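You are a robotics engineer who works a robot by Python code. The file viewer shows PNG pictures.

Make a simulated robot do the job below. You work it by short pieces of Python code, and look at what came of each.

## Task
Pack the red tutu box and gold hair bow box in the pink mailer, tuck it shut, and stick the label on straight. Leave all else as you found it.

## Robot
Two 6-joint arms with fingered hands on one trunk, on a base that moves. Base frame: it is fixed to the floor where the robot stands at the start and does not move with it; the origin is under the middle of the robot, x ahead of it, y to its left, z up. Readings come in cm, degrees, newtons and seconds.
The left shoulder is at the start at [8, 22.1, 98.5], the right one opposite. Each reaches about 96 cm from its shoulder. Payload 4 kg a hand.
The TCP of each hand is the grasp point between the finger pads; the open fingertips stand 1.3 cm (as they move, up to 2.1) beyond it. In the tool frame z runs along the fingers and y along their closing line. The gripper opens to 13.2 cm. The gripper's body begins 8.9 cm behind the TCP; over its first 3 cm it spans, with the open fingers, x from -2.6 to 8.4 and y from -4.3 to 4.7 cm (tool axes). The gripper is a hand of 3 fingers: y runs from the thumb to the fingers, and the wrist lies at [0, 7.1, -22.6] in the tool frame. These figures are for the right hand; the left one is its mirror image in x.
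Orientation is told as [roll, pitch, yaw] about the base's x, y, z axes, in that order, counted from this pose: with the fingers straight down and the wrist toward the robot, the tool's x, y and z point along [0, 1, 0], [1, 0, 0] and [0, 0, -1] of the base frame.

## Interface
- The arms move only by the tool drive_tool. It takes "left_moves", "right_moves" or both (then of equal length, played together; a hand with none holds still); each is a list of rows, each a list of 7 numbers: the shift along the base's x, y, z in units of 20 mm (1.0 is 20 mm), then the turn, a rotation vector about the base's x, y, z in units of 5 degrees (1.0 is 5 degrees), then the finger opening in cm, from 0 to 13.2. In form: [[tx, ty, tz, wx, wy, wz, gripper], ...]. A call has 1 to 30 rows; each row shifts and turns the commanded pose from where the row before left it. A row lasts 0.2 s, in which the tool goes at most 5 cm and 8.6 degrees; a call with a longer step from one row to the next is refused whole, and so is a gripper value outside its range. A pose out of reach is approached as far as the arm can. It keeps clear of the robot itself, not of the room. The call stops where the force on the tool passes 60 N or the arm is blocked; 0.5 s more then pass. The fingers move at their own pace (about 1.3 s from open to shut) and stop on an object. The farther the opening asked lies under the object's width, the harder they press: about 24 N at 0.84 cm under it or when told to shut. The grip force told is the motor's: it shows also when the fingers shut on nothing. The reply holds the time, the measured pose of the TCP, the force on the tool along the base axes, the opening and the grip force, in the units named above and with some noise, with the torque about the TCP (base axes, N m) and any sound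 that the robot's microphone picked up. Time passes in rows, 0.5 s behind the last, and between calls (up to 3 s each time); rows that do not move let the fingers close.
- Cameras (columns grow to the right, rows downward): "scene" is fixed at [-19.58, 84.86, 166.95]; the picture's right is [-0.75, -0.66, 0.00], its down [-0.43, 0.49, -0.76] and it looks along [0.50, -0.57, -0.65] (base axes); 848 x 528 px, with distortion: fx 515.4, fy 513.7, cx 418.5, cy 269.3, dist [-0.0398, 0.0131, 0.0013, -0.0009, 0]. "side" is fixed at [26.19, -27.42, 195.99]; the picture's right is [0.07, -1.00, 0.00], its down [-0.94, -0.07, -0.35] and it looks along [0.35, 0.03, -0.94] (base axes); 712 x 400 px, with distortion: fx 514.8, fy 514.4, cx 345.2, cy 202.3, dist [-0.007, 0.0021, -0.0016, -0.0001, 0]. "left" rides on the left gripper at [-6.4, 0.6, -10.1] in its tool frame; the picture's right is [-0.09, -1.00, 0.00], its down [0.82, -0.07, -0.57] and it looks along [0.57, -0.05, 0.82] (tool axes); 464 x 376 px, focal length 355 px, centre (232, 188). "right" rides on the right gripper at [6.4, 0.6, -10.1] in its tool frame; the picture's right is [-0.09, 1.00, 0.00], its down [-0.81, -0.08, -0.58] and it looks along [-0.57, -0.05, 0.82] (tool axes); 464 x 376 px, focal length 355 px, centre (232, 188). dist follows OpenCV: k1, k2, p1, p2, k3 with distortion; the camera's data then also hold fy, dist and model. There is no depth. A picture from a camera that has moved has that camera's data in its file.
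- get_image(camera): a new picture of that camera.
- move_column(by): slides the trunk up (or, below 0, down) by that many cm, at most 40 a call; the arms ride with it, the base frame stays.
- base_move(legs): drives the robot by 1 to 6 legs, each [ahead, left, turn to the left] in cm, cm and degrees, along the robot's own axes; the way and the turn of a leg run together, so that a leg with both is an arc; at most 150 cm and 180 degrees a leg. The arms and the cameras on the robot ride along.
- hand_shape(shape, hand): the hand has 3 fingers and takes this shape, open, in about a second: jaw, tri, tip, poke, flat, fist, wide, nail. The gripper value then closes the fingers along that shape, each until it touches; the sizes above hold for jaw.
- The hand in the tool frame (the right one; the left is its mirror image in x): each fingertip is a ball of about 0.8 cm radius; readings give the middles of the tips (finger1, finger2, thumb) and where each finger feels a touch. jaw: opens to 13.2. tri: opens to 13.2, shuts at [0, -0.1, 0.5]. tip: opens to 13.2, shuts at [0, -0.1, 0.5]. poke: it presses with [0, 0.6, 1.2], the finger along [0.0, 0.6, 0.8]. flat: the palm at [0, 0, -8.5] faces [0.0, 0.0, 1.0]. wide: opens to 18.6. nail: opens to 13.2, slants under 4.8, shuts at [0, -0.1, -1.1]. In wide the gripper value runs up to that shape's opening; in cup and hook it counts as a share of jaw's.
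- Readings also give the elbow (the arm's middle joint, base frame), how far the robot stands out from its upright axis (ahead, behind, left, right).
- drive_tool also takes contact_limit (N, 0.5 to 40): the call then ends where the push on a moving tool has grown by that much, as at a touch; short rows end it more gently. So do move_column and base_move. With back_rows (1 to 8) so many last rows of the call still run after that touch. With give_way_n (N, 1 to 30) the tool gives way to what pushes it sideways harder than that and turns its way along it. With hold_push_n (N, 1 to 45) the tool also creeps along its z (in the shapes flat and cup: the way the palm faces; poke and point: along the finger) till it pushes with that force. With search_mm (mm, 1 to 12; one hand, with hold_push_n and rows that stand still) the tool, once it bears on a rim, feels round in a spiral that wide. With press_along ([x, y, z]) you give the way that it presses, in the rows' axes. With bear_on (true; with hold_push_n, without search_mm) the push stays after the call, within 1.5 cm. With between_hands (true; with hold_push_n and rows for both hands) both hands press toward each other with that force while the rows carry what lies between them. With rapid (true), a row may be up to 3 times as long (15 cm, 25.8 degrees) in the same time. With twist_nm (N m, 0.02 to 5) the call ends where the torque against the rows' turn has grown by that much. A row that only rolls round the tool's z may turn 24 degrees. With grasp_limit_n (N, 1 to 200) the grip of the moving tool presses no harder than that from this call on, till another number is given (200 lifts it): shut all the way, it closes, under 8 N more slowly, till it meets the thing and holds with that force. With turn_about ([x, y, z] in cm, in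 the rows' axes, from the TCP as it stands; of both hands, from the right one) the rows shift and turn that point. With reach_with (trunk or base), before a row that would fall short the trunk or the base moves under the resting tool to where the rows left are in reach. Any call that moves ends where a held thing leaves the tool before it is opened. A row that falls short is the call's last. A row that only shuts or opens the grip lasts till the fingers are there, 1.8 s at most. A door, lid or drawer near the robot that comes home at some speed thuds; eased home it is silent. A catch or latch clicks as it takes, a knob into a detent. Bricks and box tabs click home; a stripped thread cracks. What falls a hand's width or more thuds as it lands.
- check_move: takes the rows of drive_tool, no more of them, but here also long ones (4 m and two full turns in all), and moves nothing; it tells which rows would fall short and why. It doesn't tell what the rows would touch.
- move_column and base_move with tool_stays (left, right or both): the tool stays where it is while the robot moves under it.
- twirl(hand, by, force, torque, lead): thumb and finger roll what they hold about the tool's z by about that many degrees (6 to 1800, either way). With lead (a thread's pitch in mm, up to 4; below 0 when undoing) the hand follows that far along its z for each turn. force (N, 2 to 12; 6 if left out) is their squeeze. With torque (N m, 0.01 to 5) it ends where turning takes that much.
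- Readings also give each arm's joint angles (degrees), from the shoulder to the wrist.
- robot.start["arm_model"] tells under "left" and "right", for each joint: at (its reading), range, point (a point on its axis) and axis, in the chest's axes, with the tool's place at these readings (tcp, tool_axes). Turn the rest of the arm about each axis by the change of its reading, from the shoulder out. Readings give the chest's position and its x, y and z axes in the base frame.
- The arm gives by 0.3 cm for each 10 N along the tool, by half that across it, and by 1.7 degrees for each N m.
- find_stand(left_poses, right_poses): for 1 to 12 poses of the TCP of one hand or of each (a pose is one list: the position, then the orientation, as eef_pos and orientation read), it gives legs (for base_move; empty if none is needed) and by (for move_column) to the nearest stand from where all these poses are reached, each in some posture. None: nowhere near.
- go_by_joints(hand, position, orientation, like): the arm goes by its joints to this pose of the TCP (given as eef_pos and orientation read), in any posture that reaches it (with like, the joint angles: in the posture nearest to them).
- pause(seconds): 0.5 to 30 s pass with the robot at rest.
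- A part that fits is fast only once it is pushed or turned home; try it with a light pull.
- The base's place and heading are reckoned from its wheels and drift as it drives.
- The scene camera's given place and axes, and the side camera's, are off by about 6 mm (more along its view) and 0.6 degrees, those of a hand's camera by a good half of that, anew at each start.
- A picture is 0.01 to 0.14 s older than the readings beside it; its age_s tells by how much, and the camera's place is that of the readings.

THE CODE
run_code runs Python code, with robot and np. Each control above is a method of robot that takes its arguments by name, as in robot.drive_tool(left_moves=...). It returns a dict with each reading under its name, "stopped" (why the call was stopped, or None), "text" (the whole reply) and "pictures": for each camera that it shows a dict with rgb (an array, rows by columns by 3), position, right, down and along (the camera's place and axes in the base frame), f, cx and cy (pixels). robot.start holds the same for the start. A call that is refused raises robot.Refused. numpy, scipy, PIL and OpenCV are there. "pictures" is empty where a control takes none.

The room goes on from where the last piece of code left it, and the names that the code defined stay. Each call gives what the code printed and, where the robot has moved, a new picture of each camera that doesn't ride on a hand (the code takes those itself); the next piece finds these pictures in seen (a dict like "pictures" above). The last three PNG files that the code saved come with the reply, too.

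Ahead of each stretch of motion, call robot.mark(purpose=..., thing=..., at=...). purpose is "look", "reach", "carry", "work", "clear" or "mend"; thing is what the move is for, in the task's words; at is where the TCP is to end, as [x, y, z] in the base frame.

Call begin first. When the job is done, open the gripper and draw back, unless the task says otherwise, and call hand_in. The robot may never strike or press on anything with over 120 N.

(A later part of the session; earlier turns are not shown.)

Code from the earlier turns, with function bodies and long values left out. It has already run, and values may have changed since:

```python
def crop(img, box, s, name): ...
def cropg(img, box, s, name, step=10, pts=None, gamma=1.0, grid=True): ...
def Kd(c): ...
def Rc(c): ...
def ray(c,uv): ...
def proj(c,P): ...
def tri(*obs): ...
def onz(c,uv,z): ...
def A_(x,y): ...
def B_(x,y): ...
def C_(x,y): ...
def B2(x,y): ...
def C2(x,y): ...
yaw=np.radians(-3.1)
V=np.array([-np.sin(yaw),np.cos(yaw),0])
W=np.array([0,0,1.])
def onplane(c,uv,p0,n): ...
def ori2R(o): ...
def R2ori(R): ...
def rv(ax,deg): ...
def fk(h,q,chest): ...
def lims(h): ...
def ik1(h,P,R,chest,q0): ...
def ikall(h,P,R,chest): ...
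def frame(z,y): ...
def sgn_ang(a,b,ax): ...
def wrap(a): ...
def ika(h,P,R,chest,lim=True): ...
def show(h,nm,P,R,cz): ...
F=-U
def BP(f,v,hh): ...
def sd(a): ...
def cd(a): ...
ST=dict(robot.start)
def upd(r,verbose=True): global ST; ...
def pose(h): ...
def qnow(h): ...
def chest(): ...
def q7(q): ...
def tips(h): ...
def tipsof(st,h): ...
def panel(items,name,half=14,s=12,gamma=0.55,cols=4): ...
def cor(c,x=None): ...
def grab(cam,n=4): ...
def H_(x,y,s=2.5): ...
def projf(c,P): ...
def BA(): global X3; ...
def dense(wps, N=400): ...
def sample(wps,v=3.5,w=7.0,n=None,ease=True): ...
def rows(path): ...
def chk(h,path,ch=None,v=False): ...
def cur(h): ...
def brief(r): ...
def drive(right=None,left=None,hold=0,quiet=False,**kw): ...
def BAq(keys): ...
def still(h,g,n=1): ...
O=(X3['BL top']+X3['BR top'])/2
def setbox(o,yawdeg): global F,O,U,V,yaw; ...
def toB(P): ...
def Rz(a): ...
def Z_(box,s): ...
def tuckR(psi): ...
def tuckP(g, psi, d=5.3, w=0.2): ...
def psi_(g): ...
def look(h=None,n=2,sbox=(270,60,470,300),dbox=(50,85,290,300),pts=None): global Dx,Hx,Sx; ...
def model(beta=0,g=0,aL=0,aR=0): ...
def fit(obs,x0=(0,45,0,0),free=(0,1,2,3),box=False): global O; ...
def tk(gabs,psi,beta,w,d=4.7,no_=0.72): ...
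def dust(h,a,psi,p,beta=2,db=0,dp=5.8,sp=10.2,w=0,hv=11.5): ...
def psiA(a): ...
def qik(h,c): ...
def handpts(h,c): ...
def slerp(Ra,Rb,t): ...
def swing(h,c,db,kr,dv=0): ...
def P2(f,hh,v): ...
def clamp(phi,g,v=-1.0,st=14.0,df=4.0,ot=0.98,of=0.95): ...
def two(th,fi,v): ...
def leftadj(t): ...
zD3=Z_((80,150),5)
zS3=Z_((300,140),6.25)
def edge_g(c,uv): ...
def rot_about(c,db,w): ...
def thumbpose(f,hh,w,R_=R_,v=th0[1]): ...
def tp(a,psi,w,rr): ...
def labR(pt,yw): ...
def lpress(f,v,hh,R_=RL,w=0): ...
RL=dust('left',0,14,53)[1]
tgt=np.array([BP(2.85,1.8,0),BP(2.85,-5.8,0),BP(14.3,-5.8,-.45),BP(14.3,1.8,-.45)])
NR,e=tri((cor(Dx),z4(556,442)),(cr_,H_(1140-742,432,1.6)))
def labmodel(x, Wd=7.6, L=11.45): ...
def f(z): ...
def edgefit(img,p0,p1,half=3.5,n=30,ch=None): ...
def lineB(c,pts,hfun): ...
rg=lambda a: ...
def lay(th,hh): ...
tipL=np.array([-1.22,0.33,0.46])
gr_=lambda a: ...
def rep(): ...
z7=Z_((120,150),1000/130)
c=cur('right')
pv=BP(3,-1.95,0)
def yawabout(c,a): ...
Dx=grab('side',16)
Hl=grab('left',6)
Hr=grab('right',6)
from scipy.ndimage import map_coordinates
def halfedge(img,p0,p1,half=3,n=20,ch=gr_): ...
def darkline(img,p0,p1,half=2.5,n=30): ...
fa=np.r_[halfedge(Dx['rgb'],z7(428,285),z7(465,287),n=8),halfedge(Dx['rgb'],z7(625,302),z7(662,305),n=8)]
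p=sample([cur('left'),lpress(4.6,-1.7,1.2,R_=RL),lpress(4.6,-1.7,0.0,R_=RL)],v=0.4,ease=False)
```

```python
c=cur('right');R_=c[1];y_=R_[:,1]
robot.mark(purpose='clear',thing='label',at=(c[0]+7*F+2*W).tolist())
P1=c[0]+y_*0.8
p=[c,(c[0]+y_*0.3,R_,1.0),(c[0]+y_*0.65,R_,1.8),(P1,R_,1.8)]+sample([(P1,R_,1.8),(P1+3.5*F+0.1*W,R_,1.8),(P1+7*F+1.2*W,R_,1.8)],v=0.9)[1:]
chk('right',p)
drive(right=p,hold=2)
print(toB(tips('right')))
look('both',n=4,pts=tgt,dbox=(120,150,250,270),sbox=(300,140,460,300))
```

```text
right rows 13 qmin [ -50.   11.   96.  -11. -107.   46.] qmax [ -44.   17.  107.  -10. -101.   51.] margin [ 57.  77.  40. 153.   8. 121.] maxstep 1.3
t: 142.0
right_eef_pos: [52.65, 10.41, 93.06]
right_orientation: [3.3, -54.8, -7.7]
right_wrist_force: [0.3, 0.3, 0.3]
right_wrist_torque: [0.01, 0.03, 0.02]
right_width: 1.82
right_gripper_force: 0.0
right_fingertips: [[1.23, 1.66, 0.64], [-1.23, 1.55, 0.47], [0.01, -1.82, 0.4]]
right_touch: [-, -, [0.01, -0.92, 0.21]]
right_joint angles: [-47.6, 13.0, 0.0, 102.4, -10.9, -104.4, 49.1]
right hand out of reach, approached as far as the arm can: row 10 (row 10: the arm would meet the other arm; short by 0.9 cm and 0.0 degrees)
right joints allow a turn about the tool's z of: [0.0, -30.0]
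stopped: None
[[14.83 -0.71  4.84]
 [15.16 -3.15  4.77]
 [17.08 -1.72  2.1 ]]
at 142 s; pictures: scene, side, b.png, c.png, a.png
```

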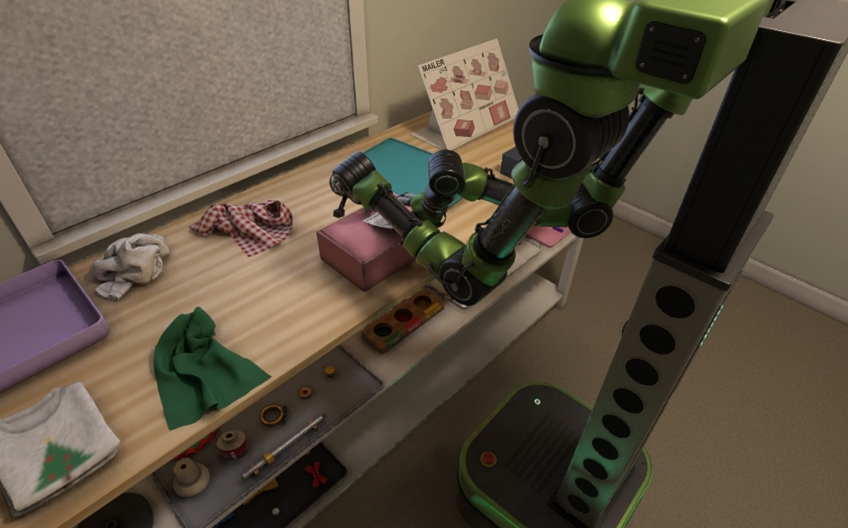

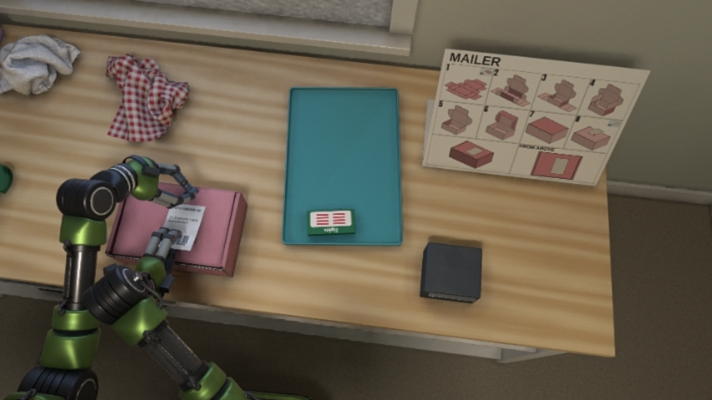

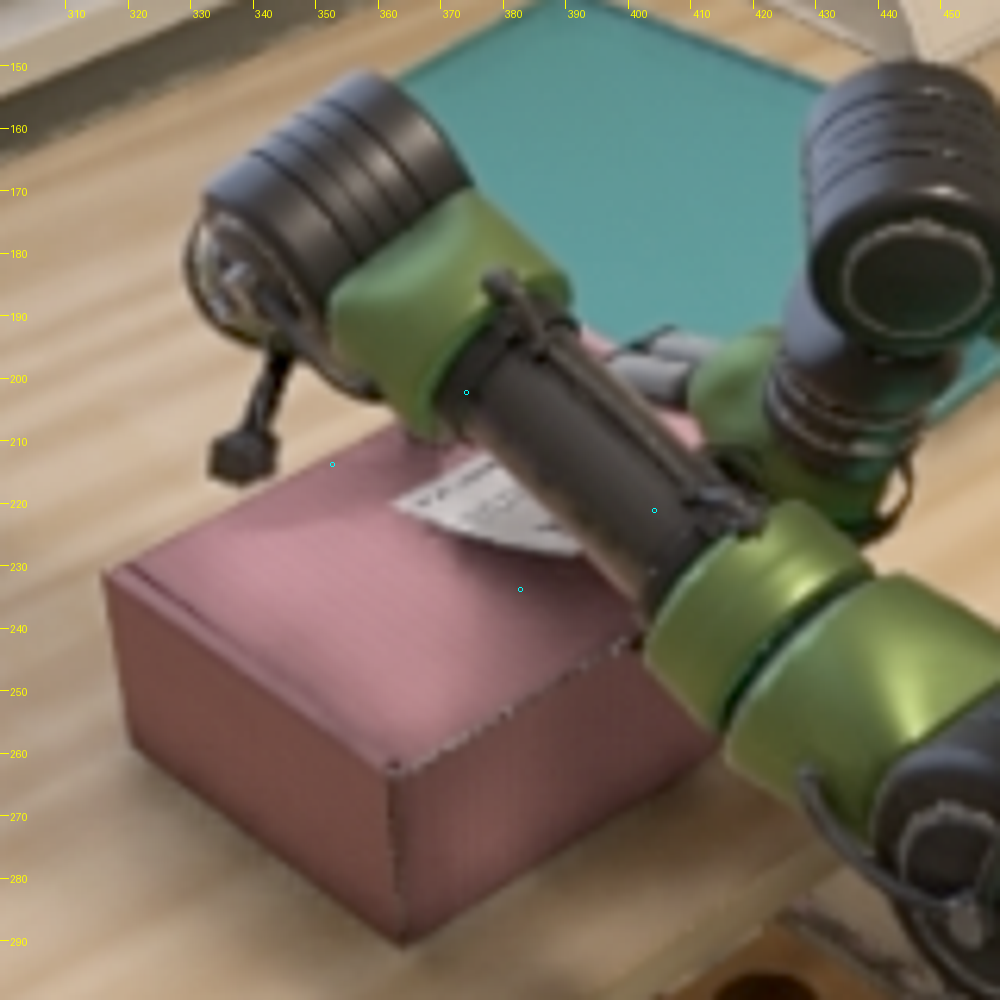

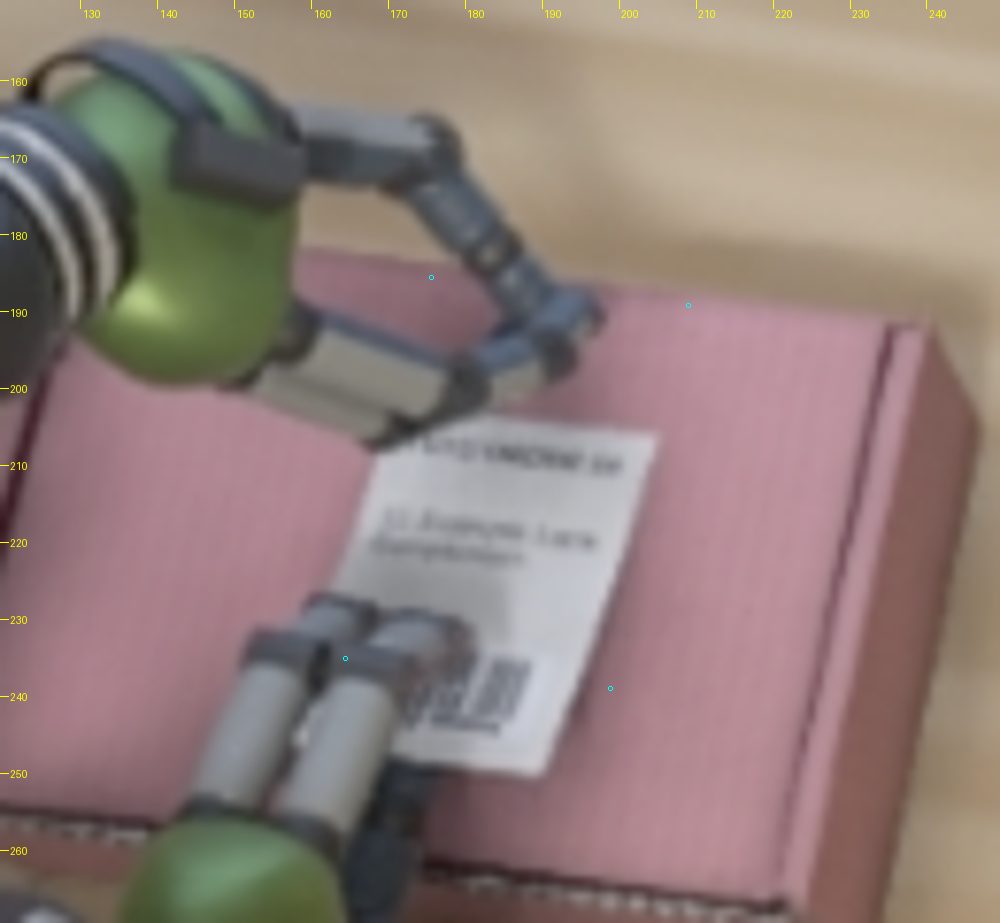

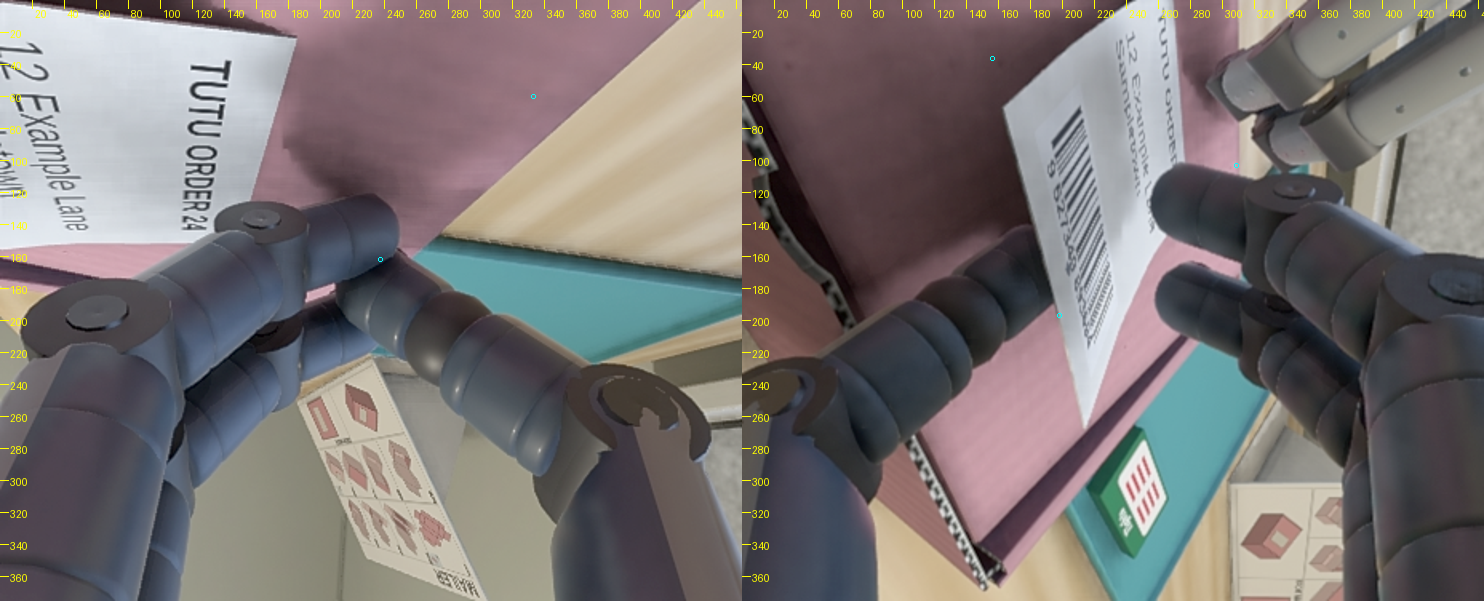

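```python
import inspect
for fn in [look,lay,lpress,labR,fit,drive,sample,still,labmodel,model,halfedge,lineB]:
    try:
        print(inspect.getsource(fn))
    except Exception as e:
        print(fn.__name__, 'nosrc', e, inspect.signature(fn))
```

```text
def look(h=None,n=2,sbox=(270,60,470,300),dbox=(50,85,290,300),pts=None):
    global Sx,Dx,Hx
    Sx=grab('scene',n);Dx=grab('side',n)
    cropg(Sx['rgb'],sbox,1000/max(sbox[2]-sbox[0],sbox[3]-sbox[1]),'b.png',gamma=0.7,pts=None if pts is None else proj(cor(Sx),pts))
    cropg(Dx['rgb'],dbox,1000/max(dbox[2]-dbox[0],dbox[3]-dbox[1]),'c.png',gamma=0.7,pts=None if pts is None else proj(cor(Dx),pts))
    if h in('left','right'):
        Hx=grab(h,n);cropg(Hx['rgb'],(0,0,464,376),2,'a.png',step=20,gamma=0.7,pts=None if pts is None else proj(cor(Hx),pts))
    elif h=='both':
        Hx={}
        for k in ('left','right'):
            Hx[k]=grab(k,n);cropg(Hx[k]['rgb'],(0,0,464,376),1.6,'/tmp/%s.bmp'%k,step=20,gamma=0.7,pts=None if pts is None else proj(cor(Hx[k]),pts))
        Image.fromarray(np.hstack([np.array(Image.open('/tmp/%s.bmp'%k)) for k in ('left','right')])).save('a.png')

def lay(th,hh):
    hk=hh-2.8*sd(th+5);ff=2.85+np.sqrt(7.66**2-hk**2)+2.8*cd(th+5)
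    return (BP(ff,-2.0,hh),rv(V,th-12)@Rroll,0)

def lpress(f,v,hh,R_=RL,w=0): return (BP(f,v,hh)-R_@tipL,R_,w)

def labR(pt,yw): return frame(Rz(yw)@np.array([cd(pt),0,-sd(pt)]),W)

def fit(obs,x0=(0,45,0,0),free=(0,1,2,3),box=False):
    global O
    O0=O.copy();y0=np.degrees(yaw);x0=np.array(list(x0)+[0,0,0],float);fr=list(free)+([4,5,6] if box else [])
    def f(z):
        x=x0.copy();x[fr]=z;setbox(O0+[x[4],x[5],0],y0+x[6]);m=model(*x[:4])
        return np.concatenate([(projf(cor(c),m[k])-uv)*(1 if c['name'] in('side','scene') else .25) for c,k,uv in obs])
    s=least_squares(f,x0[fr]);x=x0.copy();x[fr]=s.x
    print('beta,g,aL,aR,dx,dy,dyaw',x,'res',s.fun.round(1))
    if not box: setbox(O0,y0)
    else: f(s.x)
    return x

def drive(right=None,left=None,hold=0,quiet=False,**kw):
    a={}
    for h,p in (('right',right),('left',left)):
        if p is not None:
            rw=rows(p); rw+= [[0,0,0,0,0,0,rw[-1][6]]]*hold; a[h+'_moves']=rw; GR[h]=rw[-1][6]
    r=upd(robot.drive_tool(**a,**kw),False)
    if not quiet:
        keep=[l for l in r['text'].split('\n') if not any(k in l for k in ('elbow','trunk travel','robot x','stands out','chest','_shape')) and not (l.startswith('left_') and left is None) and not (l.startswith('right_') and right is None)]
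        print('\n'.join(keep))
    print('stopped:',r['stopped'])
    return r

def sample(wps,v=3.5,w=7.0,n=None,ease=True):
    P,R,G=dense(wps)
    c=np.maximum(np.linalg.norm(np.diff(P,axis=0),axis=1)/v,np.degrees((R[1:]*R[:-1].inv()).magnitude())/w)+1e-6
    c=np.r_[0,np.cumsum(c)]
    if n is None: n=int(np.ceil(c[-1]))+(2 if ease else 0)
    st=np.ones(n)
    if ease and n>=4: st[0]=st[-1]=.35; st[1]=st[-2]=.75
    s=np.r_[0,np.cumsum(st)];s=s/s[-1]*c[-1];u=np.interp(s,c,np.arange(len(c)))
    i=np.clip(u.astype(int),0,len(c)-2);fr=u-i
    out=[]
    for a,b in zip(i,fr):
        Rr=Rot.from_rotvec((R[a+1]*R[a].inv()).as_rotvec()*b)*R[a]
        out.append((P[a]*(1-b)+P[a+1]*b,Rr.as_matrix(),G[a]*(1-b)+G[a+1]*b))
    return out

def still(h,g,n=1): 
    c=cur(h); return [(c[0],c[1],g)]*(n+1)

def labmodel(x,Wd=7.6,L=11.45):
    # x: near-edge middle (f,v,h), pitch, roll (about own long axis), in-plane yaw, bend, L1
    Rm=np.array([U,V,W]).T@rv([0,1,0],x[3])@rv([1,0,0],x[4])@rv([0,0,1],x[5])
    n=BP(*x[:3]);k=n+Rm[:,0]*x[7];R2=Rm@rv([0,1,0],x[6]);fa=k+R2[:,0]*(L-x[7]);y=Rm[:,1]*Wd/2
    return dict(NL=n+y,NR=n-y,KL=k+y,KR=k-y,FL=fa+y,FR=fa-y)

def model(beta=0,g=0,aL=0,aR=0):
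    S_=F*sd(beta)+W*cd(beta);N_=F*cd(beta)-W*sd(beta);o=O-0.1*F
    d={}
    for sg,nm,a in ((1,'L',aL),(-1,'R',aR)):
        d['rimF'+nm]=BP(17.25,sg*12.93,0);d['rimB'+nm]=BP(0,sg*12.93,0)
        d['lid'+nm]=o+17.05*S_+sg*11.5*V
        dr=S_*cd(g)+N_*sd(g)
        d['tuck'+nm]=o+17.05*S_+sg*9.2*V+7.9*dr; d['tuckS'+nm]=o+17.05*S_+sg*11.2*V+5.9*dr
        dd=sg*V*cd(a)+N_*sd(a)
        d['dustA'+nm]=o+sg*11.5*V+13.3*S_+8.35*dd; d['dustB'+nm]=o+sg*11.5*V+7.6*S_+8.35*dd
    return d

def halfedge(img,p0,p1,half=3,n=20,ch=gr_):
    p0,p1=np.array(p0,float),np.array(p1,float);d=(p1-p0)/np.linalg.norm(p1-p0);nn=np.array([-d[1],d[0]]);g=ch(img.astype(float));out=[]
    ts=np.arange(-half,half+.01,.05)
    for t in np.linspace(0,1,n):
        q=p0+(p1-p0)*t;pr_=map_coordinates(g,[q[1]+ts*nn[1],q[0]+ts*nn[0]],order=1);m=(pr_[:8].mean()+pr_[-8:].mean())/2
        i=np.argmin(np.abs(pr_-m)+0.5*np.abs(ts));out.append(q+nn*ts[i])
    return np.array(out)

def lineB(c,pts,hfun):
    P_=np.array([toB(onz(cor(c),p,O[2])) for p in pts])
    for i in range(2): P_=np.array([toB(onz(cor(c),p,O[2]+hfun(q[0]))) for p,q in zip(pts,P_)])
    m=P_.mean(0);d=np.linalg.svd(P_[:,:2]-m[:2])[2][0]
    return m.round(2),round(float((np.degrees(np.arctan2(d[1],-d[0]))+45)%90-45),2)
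at 142 s; pictures: none, as the robot has not moved
```

```python
m=model(92,90,90,90)
pts=np.array([m[k] for k in ('rimFL','rimFR','rimBL','rimBR')])
look('both',4,pts,(80,150,280,310),(300,140,460,300))
print(O,np.degrees(yaw))
for k in ('rimFL','rimFR','rimBL','rimBR'): print(k,proj(cor(Dx),m[k]),proj(cor(Sx),m[k]))
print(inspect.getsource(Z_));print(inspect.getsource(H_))
print(ST['text'] if isinstance(ST,dict) and 'text' in ST else ST)
```

```text
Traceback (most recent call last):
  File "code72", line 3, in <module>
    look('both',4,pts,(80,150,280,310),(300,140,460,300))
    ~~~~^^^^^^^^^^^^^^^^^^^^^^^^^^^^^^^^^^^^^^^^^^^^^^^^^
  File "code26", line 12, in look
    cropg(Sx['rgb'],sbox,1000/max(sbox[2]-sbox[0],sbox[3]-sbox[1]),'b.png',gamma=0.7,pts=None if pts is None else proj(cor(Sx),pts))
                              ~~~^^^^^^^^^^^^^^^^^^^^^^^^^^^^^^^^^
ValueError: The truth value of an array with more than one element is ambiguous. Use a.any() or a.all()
at 142 s; pictures: none, as the robot has not moved
```

```python
look('both',4,sbox=(300,140,460,300),dbox=(80,150,280,310),pts=pts)
print(O,np.degrees(yaw))
for k in ('rimFL','rimFR','rimBL','rimBR'): print(k,proj(cor(Dx),m[k]),proj(cor(Sx),m[k]))
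print(ST['text'] if isinstance(ST,dict) and 'text' in ST else ST)
```

```text
[69.07 11.69 89.24] -1.9085597493433035
rimFL [[109.78 241.99]] [[356.77 258.07]]
rimFR [[228.38 255.28]] [[431.46 213.  ]]
rimBL [[130.1  168.83]] [[311.68 227.44]]
rimBR [[242.9  180.75]] [[386.1  188.17]]
t: 142.0
left_eef_pos: [64.72, 9.53, 91.29]
left_orientation: [36.8, -0.2, -168.0]
left_wrist_force: [-1.4, -0.5, 3.1]
left_wrist_torque: [0.03, 0.01, 0.0]
left_width: 0.03
left_gripper_force: 16.3
left_shape: jaw
left_fingertips: [[-1.21, 0.24, 0.38], [1.17, 0.39, 0.44], [0.0, -0.19, 0.22]]
left_joint angles: [-1.1, 15.2, 0.0, 95.1, 19.9, -61.9, -154.6]
left_elbow: [21.74, 21.93, 101.31]
right_eef_pos: [52.65, 10.41, 93.06]
right_orientation: [3.3, -54.8, -7.7]
right_wrist_force: [0.3, 0.3, 0.3]
right_wrist_torque: [0.01, 0.03, 0.02]
right_width: 1.82
right_gripper_force: 0.0
right_shape: wide
right_fingertips: [[1.23, 1.66, 0.64], [-1.23, 1.55, 0.47], [0.01, -1.82, 0.4]]
right_touch: [-, -, [0.01, -0.92, 0.21]]
right_joint angles: [-47.6, 13.0, 0.0, 102.4, -10.9, -104.4, 49.1]
right_elbow: [16.25, -13.12, 100.78]
right hand out of reach, approached as far as the arm can: row 10 (row 10: the arm would meet the other arm; short by 0.9 cm and 0.0 degrees)
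right joints allow a turn about the tool's z of: [0.0, -30.0]
trunk travel left (down, up): [-61.6, 22.4]
robot x, y, heading: [0.41, 0.02, -0.2]
stands out: [69.6, 29.0, 29.5, 32.1]
chest position: [0.23, 0.14, 136.28]
chest axes: [[1.0, 0.0, -0.0018], [0.0, 1.0, -0.0007], [0.0018, 0.0007, 1.0]]
at 142 s; pictures: b.png, c.png, a.png
```

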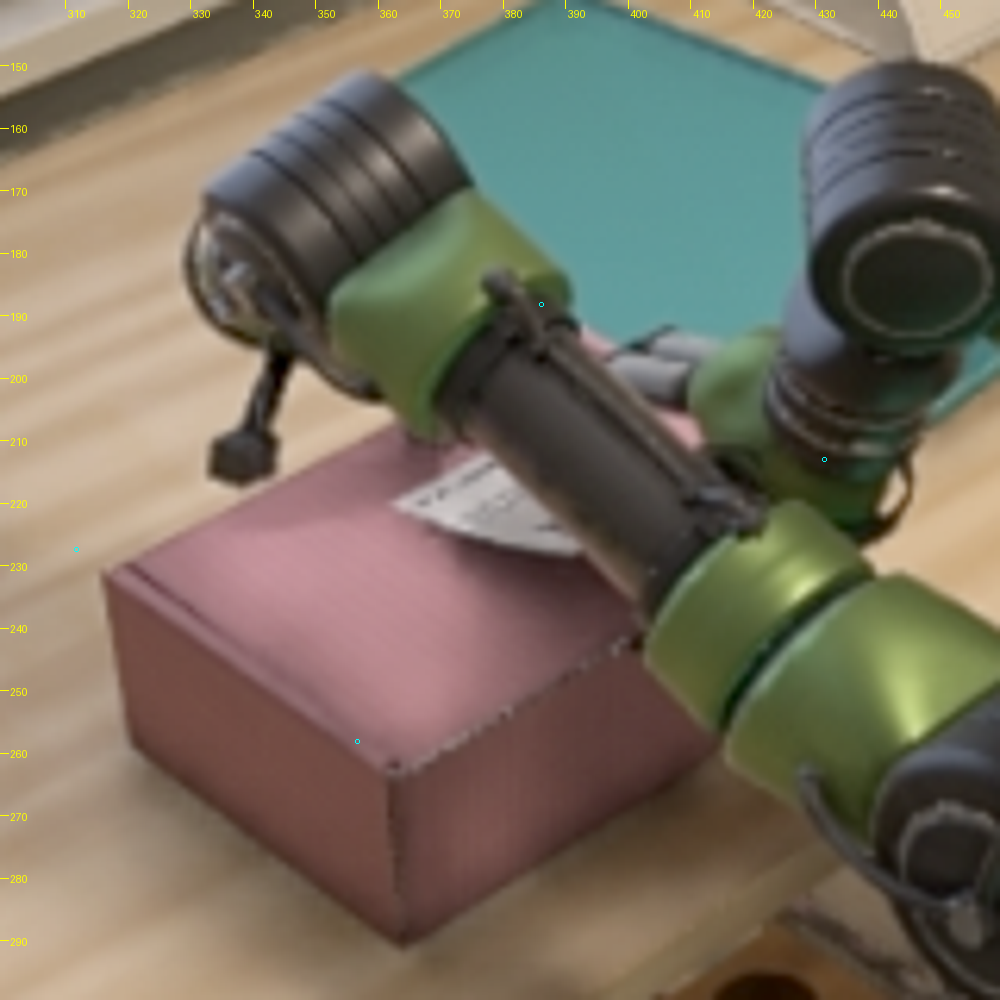

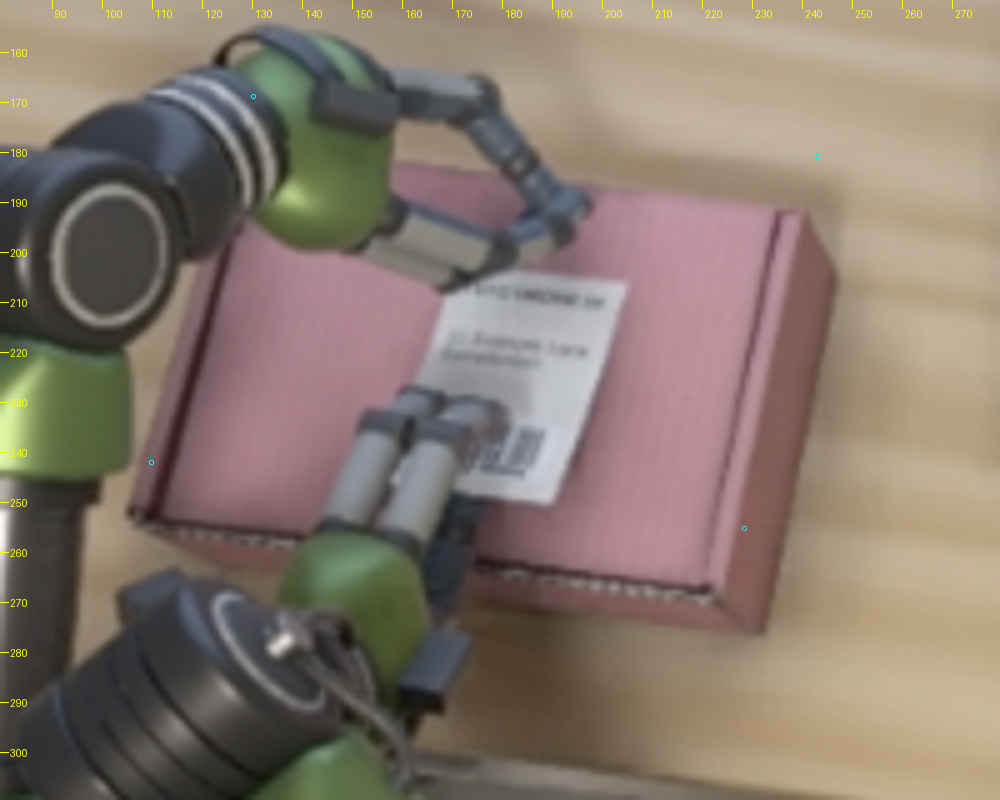

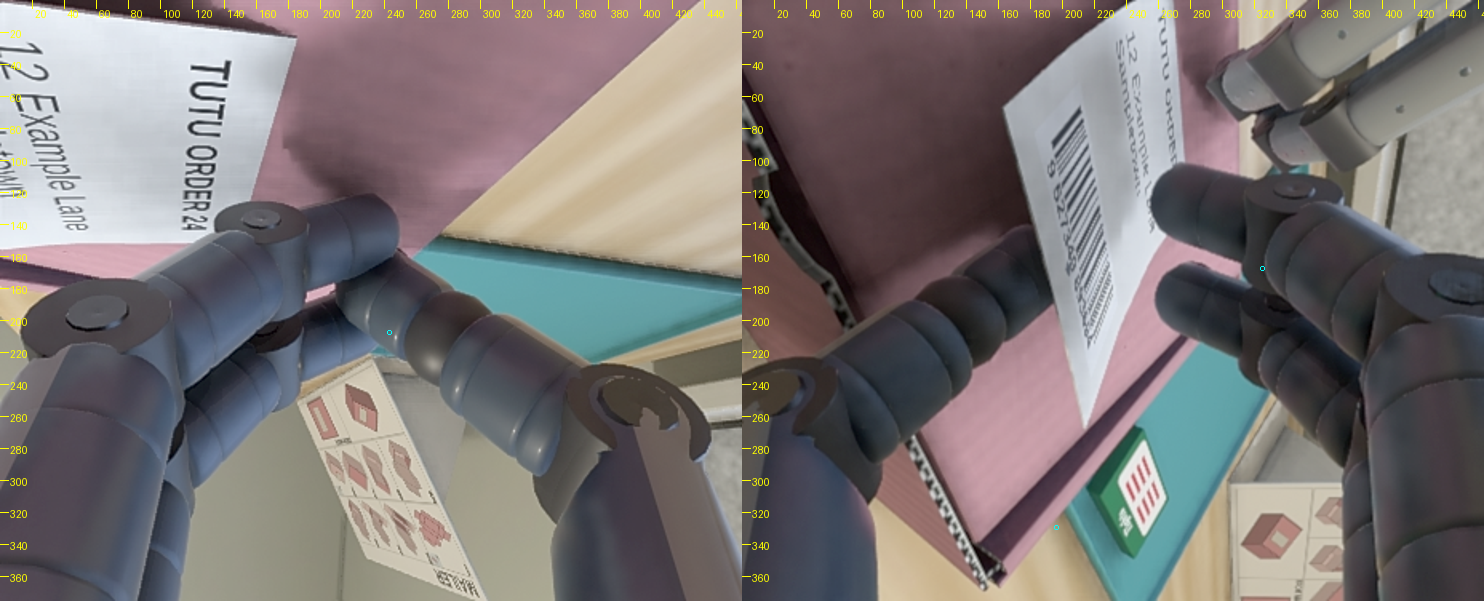

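```python
x=fit([(Dx,'rimFL',zD3(128,515)),(Dx,'rimBR',zD3(803,210)),(Dx,'rimFR',zD3(727,592)),(Sx,'rimFL',zS3(390,768)),(Sx,'rimBL',zS3(103,573))],x0=(92,90,90,90),free=(),box=True)
print(O,np.degrees(yaw))
m=model(92,90,90,90)
pts=np.array([m[k] for k in ('rimFL','rimFR','rimBL','rimBR')]+[BP(f_,v_,-0.3) for f_ in(2.85,14.3) for v_ in (1.8,-5.8)])
cropg(Dx['rgb'],(100,170,250,290),7,'c.png',gamma=0.8,pts=proj(cor(Dx),pts))
cropg(Hx['right']['rgb'],(0,0,464,376),2.4,'a.png',step=20,gamma=0.7,pts=proj(cor(Hx['right']),pts))
cropg(Hx['left']['rgb'],(0,0,464,376),2.4,'b.png',step=20,gamma=0.7,pts=proj(cor(Hx['left']),pts))
for h in('left','right'): print(h,[toB(t).round(2) for t in tips(h)],toB(pose(h)[0]).round(2))
```

```text
beta,g,aL,aR,dx,dy,dyaw [92.   90.   90.   90.   -2.45  0.2  -0.82] res [ 0.2 -0.5  0.2  0.1 -0.6 -0.7  0.2  0.8  0.9  0.2]
[66.62 11.88 89.24] -2.7270939429344816
left [array([ 2.21, -1.79,  1.02]), array([ 1.85, -3.7 ,  2.4 ]), array([ 1.56, -2.52,  1.87])] [ 1.78 -2.44  2.05]
right [array([12.35, -1.  ,  4.84]), array([12.65, -3.45,  4.77]), array([14.6 , -2.04,  2.1 ])] [13.88 -2.14  3.82]
at 142 s; pictures: c.png, a.png, b.png
```

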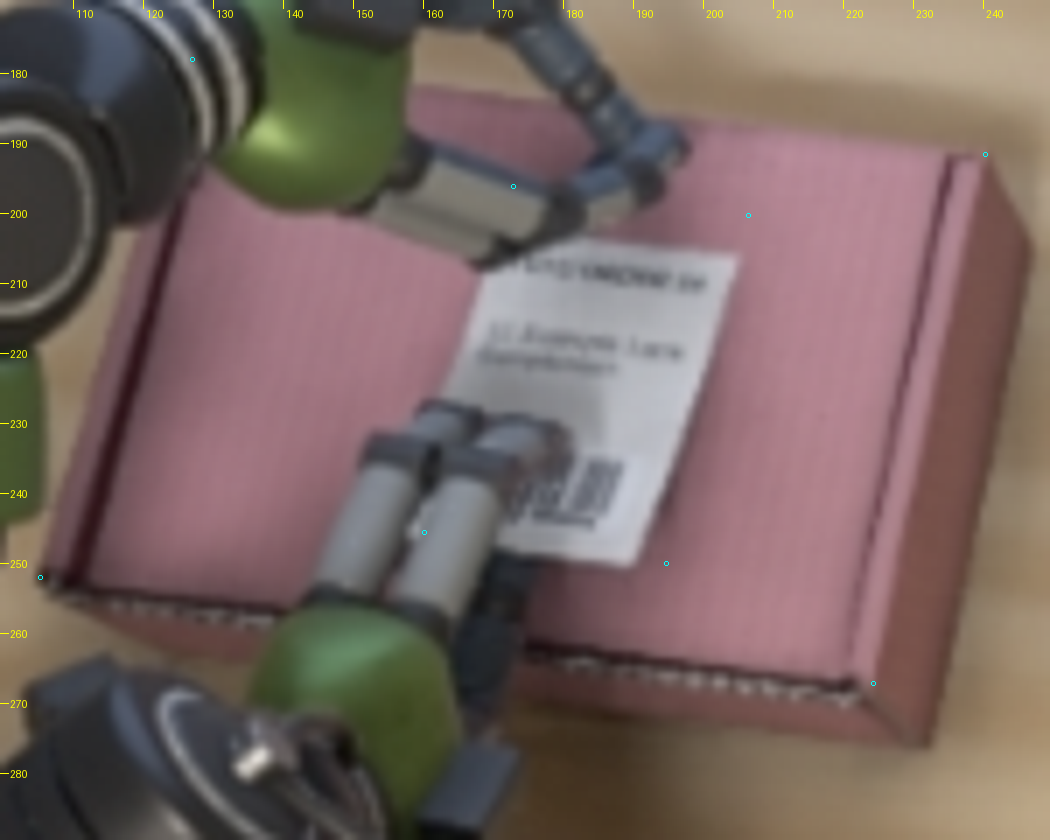

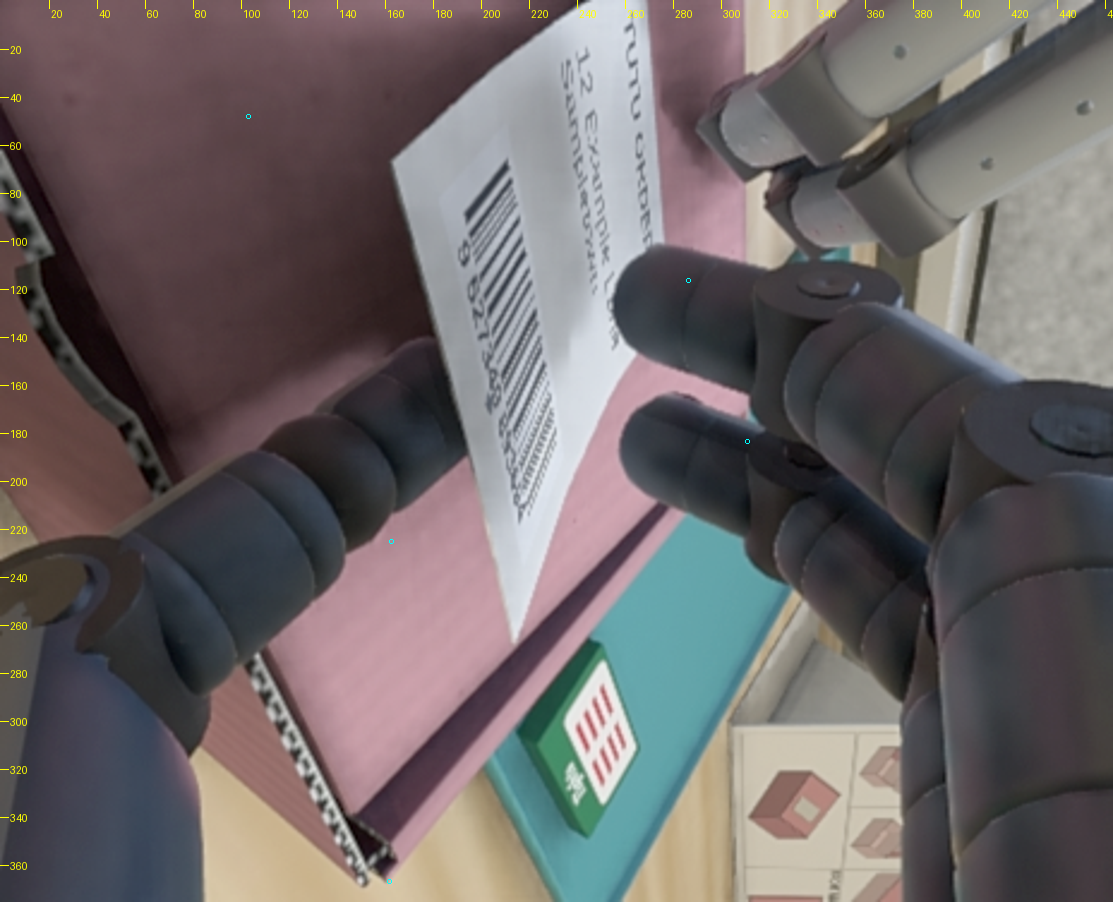

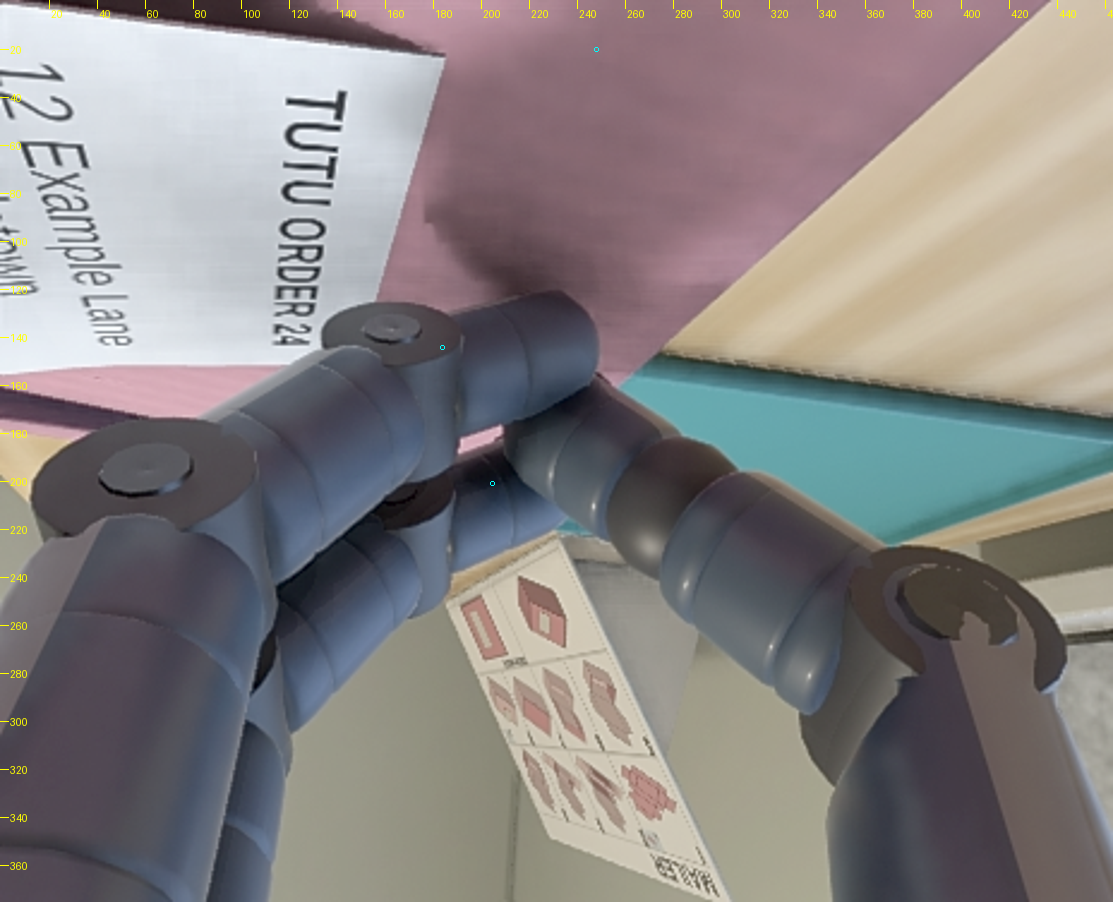

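```python
z7b=lambda x,y:np.array([100+x/7-.5,170+y/7-.5])
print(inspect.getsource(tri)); print(zD3(0,0),zD3(5,5))
hr=lambda x,y:np.array([x/2.4-.5,y/2.4-.5])
Hr=Hx['right']
NR=tri([cor(Dx),cor(Hr)],[z7b(635,566),hr(515,643)]) if True else None
print(NR)
```

```text
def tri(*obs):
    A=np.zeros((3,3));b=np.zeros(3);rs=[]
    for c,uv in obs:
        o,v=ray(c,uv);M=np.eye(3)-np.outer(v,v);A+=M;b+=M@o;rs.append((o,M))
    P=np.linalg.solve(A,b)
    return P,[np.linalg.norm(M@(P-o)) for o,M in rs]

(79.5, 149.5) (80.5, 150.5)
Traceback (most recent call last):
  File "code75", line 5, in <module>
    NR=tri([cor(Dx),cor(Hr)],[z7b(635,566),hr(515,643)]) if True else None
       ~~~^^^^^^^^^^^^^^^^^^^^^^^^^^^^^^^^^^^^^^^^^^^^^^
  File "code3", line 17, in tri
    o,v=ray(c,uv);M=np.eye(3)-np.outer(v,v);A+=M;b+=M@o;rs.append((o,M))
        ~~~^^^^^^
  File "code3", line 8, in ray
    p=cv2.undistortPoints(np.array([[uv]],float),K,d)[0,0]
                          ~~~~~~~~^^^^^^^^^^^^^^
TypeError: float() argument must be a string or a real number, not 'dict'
at 142 s; pictures: none, as the robot has not moved
```

```python
NR,e=tri((cor(Dx),z7b(635,566)),(cor(Hr),hr(515,643)));print('NR',toB(NR).round(2),np.round(e,2))
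hl=lambda f_:0.05-0.65*f_/17.05
print('FR',toB(onz(cor(Dx),z7b(739,256),O[2]-0.1)).round(2))
print('FL scene',toB(onz(cor(Sx),zS3(393,503),O[2]-0.1)).round(2))
print('NL on h',[toB(onz(cor(Hr),hr(392,160),O[2]+h_)).round(2) for h_ in (2.4,2.7,3.0,3.3)])
pe=halfedge(Dx['rgb'],z7b(600,243),z7b(730,255),half=2.5,n=15);print('far edge',lineB(Dx,pe,lambda f_:hl(f_)))
pe=halfedge(Dx['rgb'],z7b(600,108),z7b(930,152),half=2.5,n=25,ch=lambda a:a[...,0]-a[...,1]);print('hinge',lineB(Dx,pe,lambda f_:0.05))
pe=halfedge(Dx['rgb'],z7b(735,270),z7b(640,555),half=2.5,n=15,ch=lambda a:a[...,1]);print('right edge',lineB(Dx,pe,lambda f_:np.interp(f_,[4.2,8,15.2],[-0.1,0.4,3.0])))
print('far edge rightcam',[toB(onz(cor(Hr),hr(*p),O[2]-0.1)).round(2) for p in ((648,10),(655,130),(663,240))])
print(cur('right')[0],pose('right')[0],cur('left')[0],pose('left')[0])
print(tipL)
```

```text
NR [15.16 -5.97  3.13] [0.12 0.12]
FR [ 4.3  -5.88 -0.1 ]
FL scene [ 4.16  1.57 -0.1 ]
NL on h [array([14.42,  1.46,  2.4 ]), array([14.69,  1.57,  2.7 ]), array([14.95,  1.68,  3.  ]), array([15.22,  1.79,  3.3 ])]
far edge (array([ 4.34, -3.51, -0.12]), 0.85)
hinge (array([ 0.01, -5.81,  0.05]), -1.23)
right edge (array([ 9.85, -5.87,  1.2 ]), 0.37)
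far edge rightcam [array([ 4.34,  1.03, -0.1 ]), array([ 4.38, -1.4 , -0.1 ]), array([ 4.36, -4.02, -0.1 ])]
[52.65 10.41 93.06] [52.65 10.41 93.06] [64.72  9.53 91.29] [64.72  9.53 91.29]
[-1.22  0.33  0.46]
at 142 s; pictures: none, as the robot has not moved
```

```python
Hl=Hx['left']
gch=lambda a:a[...,1]
pe=halfedge(Hr['rgb'],hr(648,10),hr(662,230),half=4,n=25,ch=gch);print('R far edge',lineB(Hr,pe,lambda f_:hl(f_)+.03))
pe=halfedge(Hr['rgb'],hr(744,3),hr(745,65),half=4,n=10,ch=gch);pe2=halfedge(Hr['rgb'],hr(746,190),hr(747,250),half=4,n=10,ch=gch);print('R hinge',lineB(Hr,np.r_[pe,pe2],lambda f_:0.05))
pe=halfedge(Hl['rgb'],hr(442,65),hr(381,295),half=4,n=25,ch=gch);print('L far edge',lineB(Hl,pe,lambda f_:hl(f_)+.03))
pe=halfedge(Hl['rgb'],hr(1040,8),hr(670,343),half=4,n=25,ch=gch);print('L hinge',lineB(Hl,pe,lambda f_:0.05))
for nm,a,b in (('right slot',(948,175),(858,670)),('left slot',(182,220),(82,560)),('front',(100,583),(300,610)),('front2',(540,648),(840,686))):
    pe=darkline(Dx['rgb'],z7b(*a),z7b(*b));print(nm,lineB(Dx,pe,lambda f_:-0.1))
pe=halfedge(Dx['rgb'],z7b(430,89),z7b(570,107),half=2.5,n=12,ch=gch);pe2=halfedge(Dx['rgb'],z7b(720,123),z7b(930,152),half=2.5,n=15,ch=lambda a:a[...,2]-a[...,1]);print('hinge',lineB(Dx,np.r_[pe,pe2],lambda f_:0.05))
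# near edge
pe=halfedge(Hr['rgb'],hr(396,175),hr(510,625),half=4,n=25,ch=gch);print('R near edge',lineB(Hr,pe,lambda f_:3.13))
```

```text
R far edge (array([ 4.35, -1.25, -0.09]), 0.61)
R hinge (array([ 0.02, -2.81,  0.05]), 0.96)
L far edge (array([ 4.25, -0.97, -0.08]), 0.28)
L hinge (array([-0.39,  1.15,  0.05]), -0.1)
right slot (array([  8.94, -11.89,  -0.1 ]), 0.85)
left slot (array([10.98, 11.98, -0.1 ]), 0.83)
front (array([17.37,  7.98, -0.1 ]), 1.82)
front2 (array([17.44, -7.28, -0.1 ]), -0.25)
hinge (array([-0.04, -3.05,  0.05]), -0.14)
R near edge (array([15.02, -1.58,  3.13]), 0.42)
at 142 s; pictures: none, as the robot has not moved
```

```python
PR,RR=pose('right');PL,RLn=pose('left')
th0=tips('right')[2]
def rpose(df,dh,yw,dv=0):
    Rn=Rz(yw)@RR; t=th0+df*F+dh*W+dv*V
    return (t-Rn@(RR.T@(th0-PR)),Rn,1.8)
for RLc,nm in ((RL,'RL'),(rv([1,0,0],4)@RL,'RL+4'),(Rz(-10)@RL,'RLyaw-10'),(Rz(10)@RL,'RLyaw+10')):
  for yw in (0,8,14):
    pl=sample([cur('left'),lpress(3.2,-1.95,2.2,RLc),lpress(6.5,-2.05,2.2,RLc),lpress(6.5,-2.05,0.6,RLc)],n=10)
    pr=sample([cur('right'),rpose(-0.2,0,0)],n=10)
    pr2=sample([pr[-1],rpose(3.0,0.4,yw)],n=8);pl2=[pl[-1]]*9
    try:
        r=robot.check_move(left_moves=rows(pl+pl2[1:]),right_moves=rows(pr+pr2[1:]))
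        print(nm,yw,r['text'][:260])
    except robot.Refused as e: print(nm,yw,'ref',e)
```

```text
RL 0 right hand would fall short: row 15, 16, 17 (row 15: the arm would meet the other arm; short by 0.4 cm and 0.0 degrees; the last pose is in reach with the trunk moved by 5.0 cm; with reach_with the robot looks for a place from which the rows are in reach)
left
RL 8 every row is in reach
left fingertips at the last pose, as now bent (base frame): [[60.3, 10.2, 89.7], [60.6, 8.3, 91.2], [60.8, 9.5, 90.6]]
right fingertips at the last pose, as now bent (base frame): [[51.0, 11.9, 94.5], [51.0, 9.5, 94.4], [49.0, 10.7, 91.8]
RL 14 every row is in reach
left fingertips at the last pose, as now bent (base frame): [[60.3, 10.2, 89.7], [60.6, 8.3, 91.2], [60.8, 9.5, 90.6]]
right fingertips at the last pose, as now bent (base frame): [[50.9, 12.1, 94.5], [51.2, 9.8, 94.4], [49.0, 10.7, 91.8]
RL+4 0 right hand would fall short: row 15, 16, 17 (row 15: the arm would meet the other arm; short by 0.5 cm and 0.0 degrees; the last pose is in reach with the trunk moved by 5.0 cm; with reach_with the robot looks for a place from which the rows are in reach)
left
RL+4 8 right hand would fall short: row 15, 16, 17 (row 15: the arm would meet the other arm; short by 0.5 cm and 1.0 degrees; the last pose is in reach with the trunk moved by 5.0 cm; with reach_with the robot looks for a place from which the rows are in reach)
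left
RL+4 14 every row is in reach
left fingertips at the last pose, as now bent (base frame): [[60.3, 10.2, 89.7], [60.6, 8.2, 91.1], [60.9, 9.4, 90.6]]
right fingertips at the last pose, as now bent (base frame): [[50.9, 12.1, 94.5], [51.2, 9.8, 94.4], [49.0, 10.7, 91.8]
RLyaw-10 0 right hand would fall short: row 17 (row 17: the arm would meet the other arm; short by 0.4 cm and 0.0 degrees; the last pose is in reach with the trunk moved by 5.0 cm; with reach_with the robot looks for a place from which the rows are in reach)
left fingert
RLyaw-10 8 every row is in reach
left fingertips at the last pose, as now bent (base frame): [[60.3, 10.2, 89.7], [60.3, 8.3, 91.2], [60.7, 9.4, 90.6]]
right fingertips at the last pose, as now bent (base frame): [[51.0, 11.9, 94.5], [51.0, 9.5, 94.4], [49.0, 10.7, 91.8]
RLyaw-10 14 every row is in reach
left fingertips at the last pose, as now bent (base frame): [[60.3, 10.2, 89.7], [60.3, 8.3, 91.2], [60.7, 9.4, 90.6]]
right fingertips at the last pose, as now bent (base frame): [[50.9, 12.1, 94.5], [51.2, 9.8, 94.4], [49.0, 10.7, 91.8]
RLyaw+10 0 right hand would fall short: row 15, 16, 17 (row 15: the arm would meet the other arm; short by 0.5 cm and 0.0 degrees; the last pose is in reach with the trunk moved by 5.0 cm; with reach_with the robot looks for a place from which the rows are in reach)
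left
RLyaw+10 8 right hand would fall short: row 15, 16, 17 (row 15: the arm would meet the other arm; short by 0.5 cm and 1.0 degrees; the last pose is in reach with the trunk moved by 5.0 cm; with reach_with the robot looks for a place from which the rows are in reach)
left
RLyaw+10 14 right hand would fall short: row 15, 16, 17 (row 15: the arm would meet the other arm; short by 0.5 cm and 2.0 degrees; another posture of the arm reaches the last pose; with reach_with the robot looks for a place from which the rows are in reach)
left fingert
at 142 s; pictures: scene, side
```

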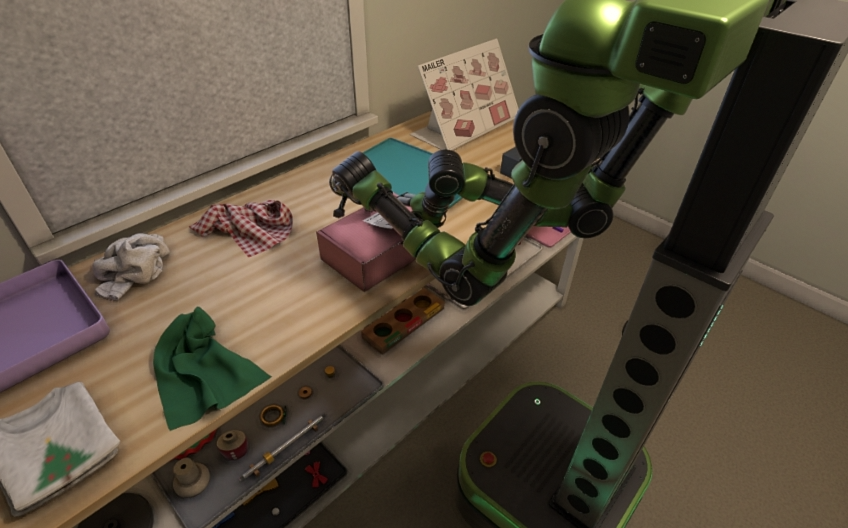

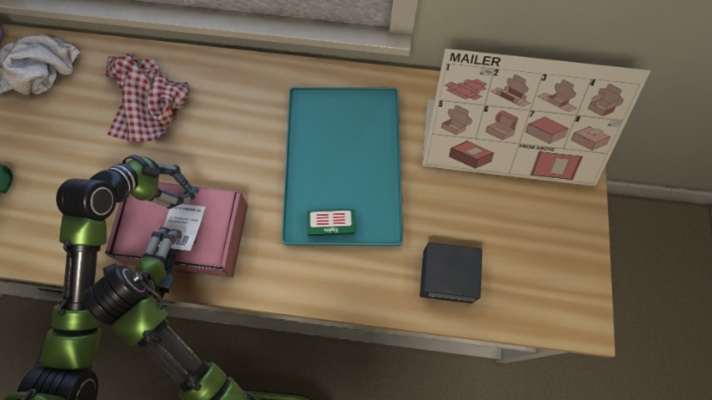

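```python
RL2=Rz(-10)@RL
pl=sample([cur('left'),lpress(2.9,-1.85,2.0,slerp(RL,RL2,.25) if False else Rz(-3)@RL),lpress(5.2,-2.05,2.3,Rz(-8)@RL),lpress(6.0,-2.1,1.9,RL2),lpress(6.0,-2.1,1.1,RL2)],v=1.6,w=4)
pr=sample([cur('right'),rpose(-0.2,0,0)],n=len(pl)-1)
print(len(pl)-1,np.array([toB(p) for p in handpts('left',pl[-1])]).round(1))
print(robot.check_move(left_moves=rows(pl),right_moves=rows(pr))['text'][:60])
robot.mark(purpose='mend',thing='label',at=[float(a) for a in pl[-1][0]])
r=drive(left=pl,right=pr)
if r['stopped'] is None:
    r=drive(left=still('left',0,3),hold_push_n=10,bear_on=True,press_along=[0,0,-1])
for h in('left','right'): print(h,[toB(t).round(2) for t in tips(h)])
look('both',2,sbox=(300,140,460,300),dbox=(80,150,280,310))
```

```text
6 [[ 4.8 -2.9  1.9]
 [ 6.3 -4.1  2.5]
 [ 6.5 -2.2  1.1]
 [ 2.1 -0.2  5.2]
 [ 9.4 -1.8  6. ]
 [ 9.6  0.2  4.5]
 [ 7.3  9.5  5.4]
 [ 6.2  4.1 11.4]
 [13.8 10.2 20.2]]
every row is in reach
left fingertips at the last pose, as n
t: 143.8
left_eef_pos: [60.91, 9.4, 91.27]
left_orientation: [36.9, 0.1, -177.7]
left_wrist_force: [-0.4, -0.1, -0.4]
left_wrist_torque: [0.0, -0.01, -0.02]
left_width: 0.03
left_gripper_force: 15.9
left_fingertips: [[-1.21, 0.24, 0.38], [1.17, 0.39, 0.44], [0.0, -0.19, 0.22]]
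left_joint angles: [0.6, 12.6, 0.0, 98.8, 28.7, -66.9, -165.1]
right_eef_pos: [52.93, 10.41, 93.09]
right_orientation: [3.3, -54.8, -7.7]
right_wrist_force: [0.8, 0.1, 0.1]
right_wrist_torque: [0.03, 0.02, 0.0]
right_width: 1.83
right_gripper_force: 0.0
right_fingertips: [[1.23, 1.66, 0.64], [-1.23, 1.55, 0.47], [0.01, -1.82, 0.4]]
right_touch: [-, -, [0.07, -0.97, 0.29]]
right_joint angles: [-47.5, 13.2, 0.0, 102.2, -10.9, -104.3, 48.9]
left joints allow a turn about the tool's z of: [0.0, -90.0]
right joints allow a turn about the tool's z of: [110.0, -30.0]
stopped: None
t: 145.1
left_eef_pos: [61.04, 9.43, 91.06]
left_orientation: [37.0, 0.4, -177.7]
left_wrist_force: [-4.2, -0.6, 13.6]
left_mean force: [-2.51, -0.51, 8.35]
left_still pressing with: 10
left_wrist_torque: [0.08, 0.08, -0.01]
left_width: 0.03
left_gripper_force: 15.6
left_fingertips: [[-1.15, 0.19, 0.36], [1.17, 0.39, 0.44], [0.0, -0.19, 0.22]]
left_touch: [[-1.28, 0.02, 0.87], -, -]
left_joint angles: [0.6, 12.5, 0.0, 98.1, 28.9, -66.1, -165.5]
left joints allow a turn about the tool's z of: [0.0, -90.0]
stopped: None
left [array([ 5.7 , -2.03,  0.83]), array([ 5.74, -3.95,  2.17]), array([ 5.25, -2.83,  1.64])]
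right [array([12.18, -1.04,  4.9 ]), array([12.48, -3.49,  4.83]), array([14.42, -2.08,  2.16])]
at 145 s; pictures: scene, side, b.png, c.png, a.png
```

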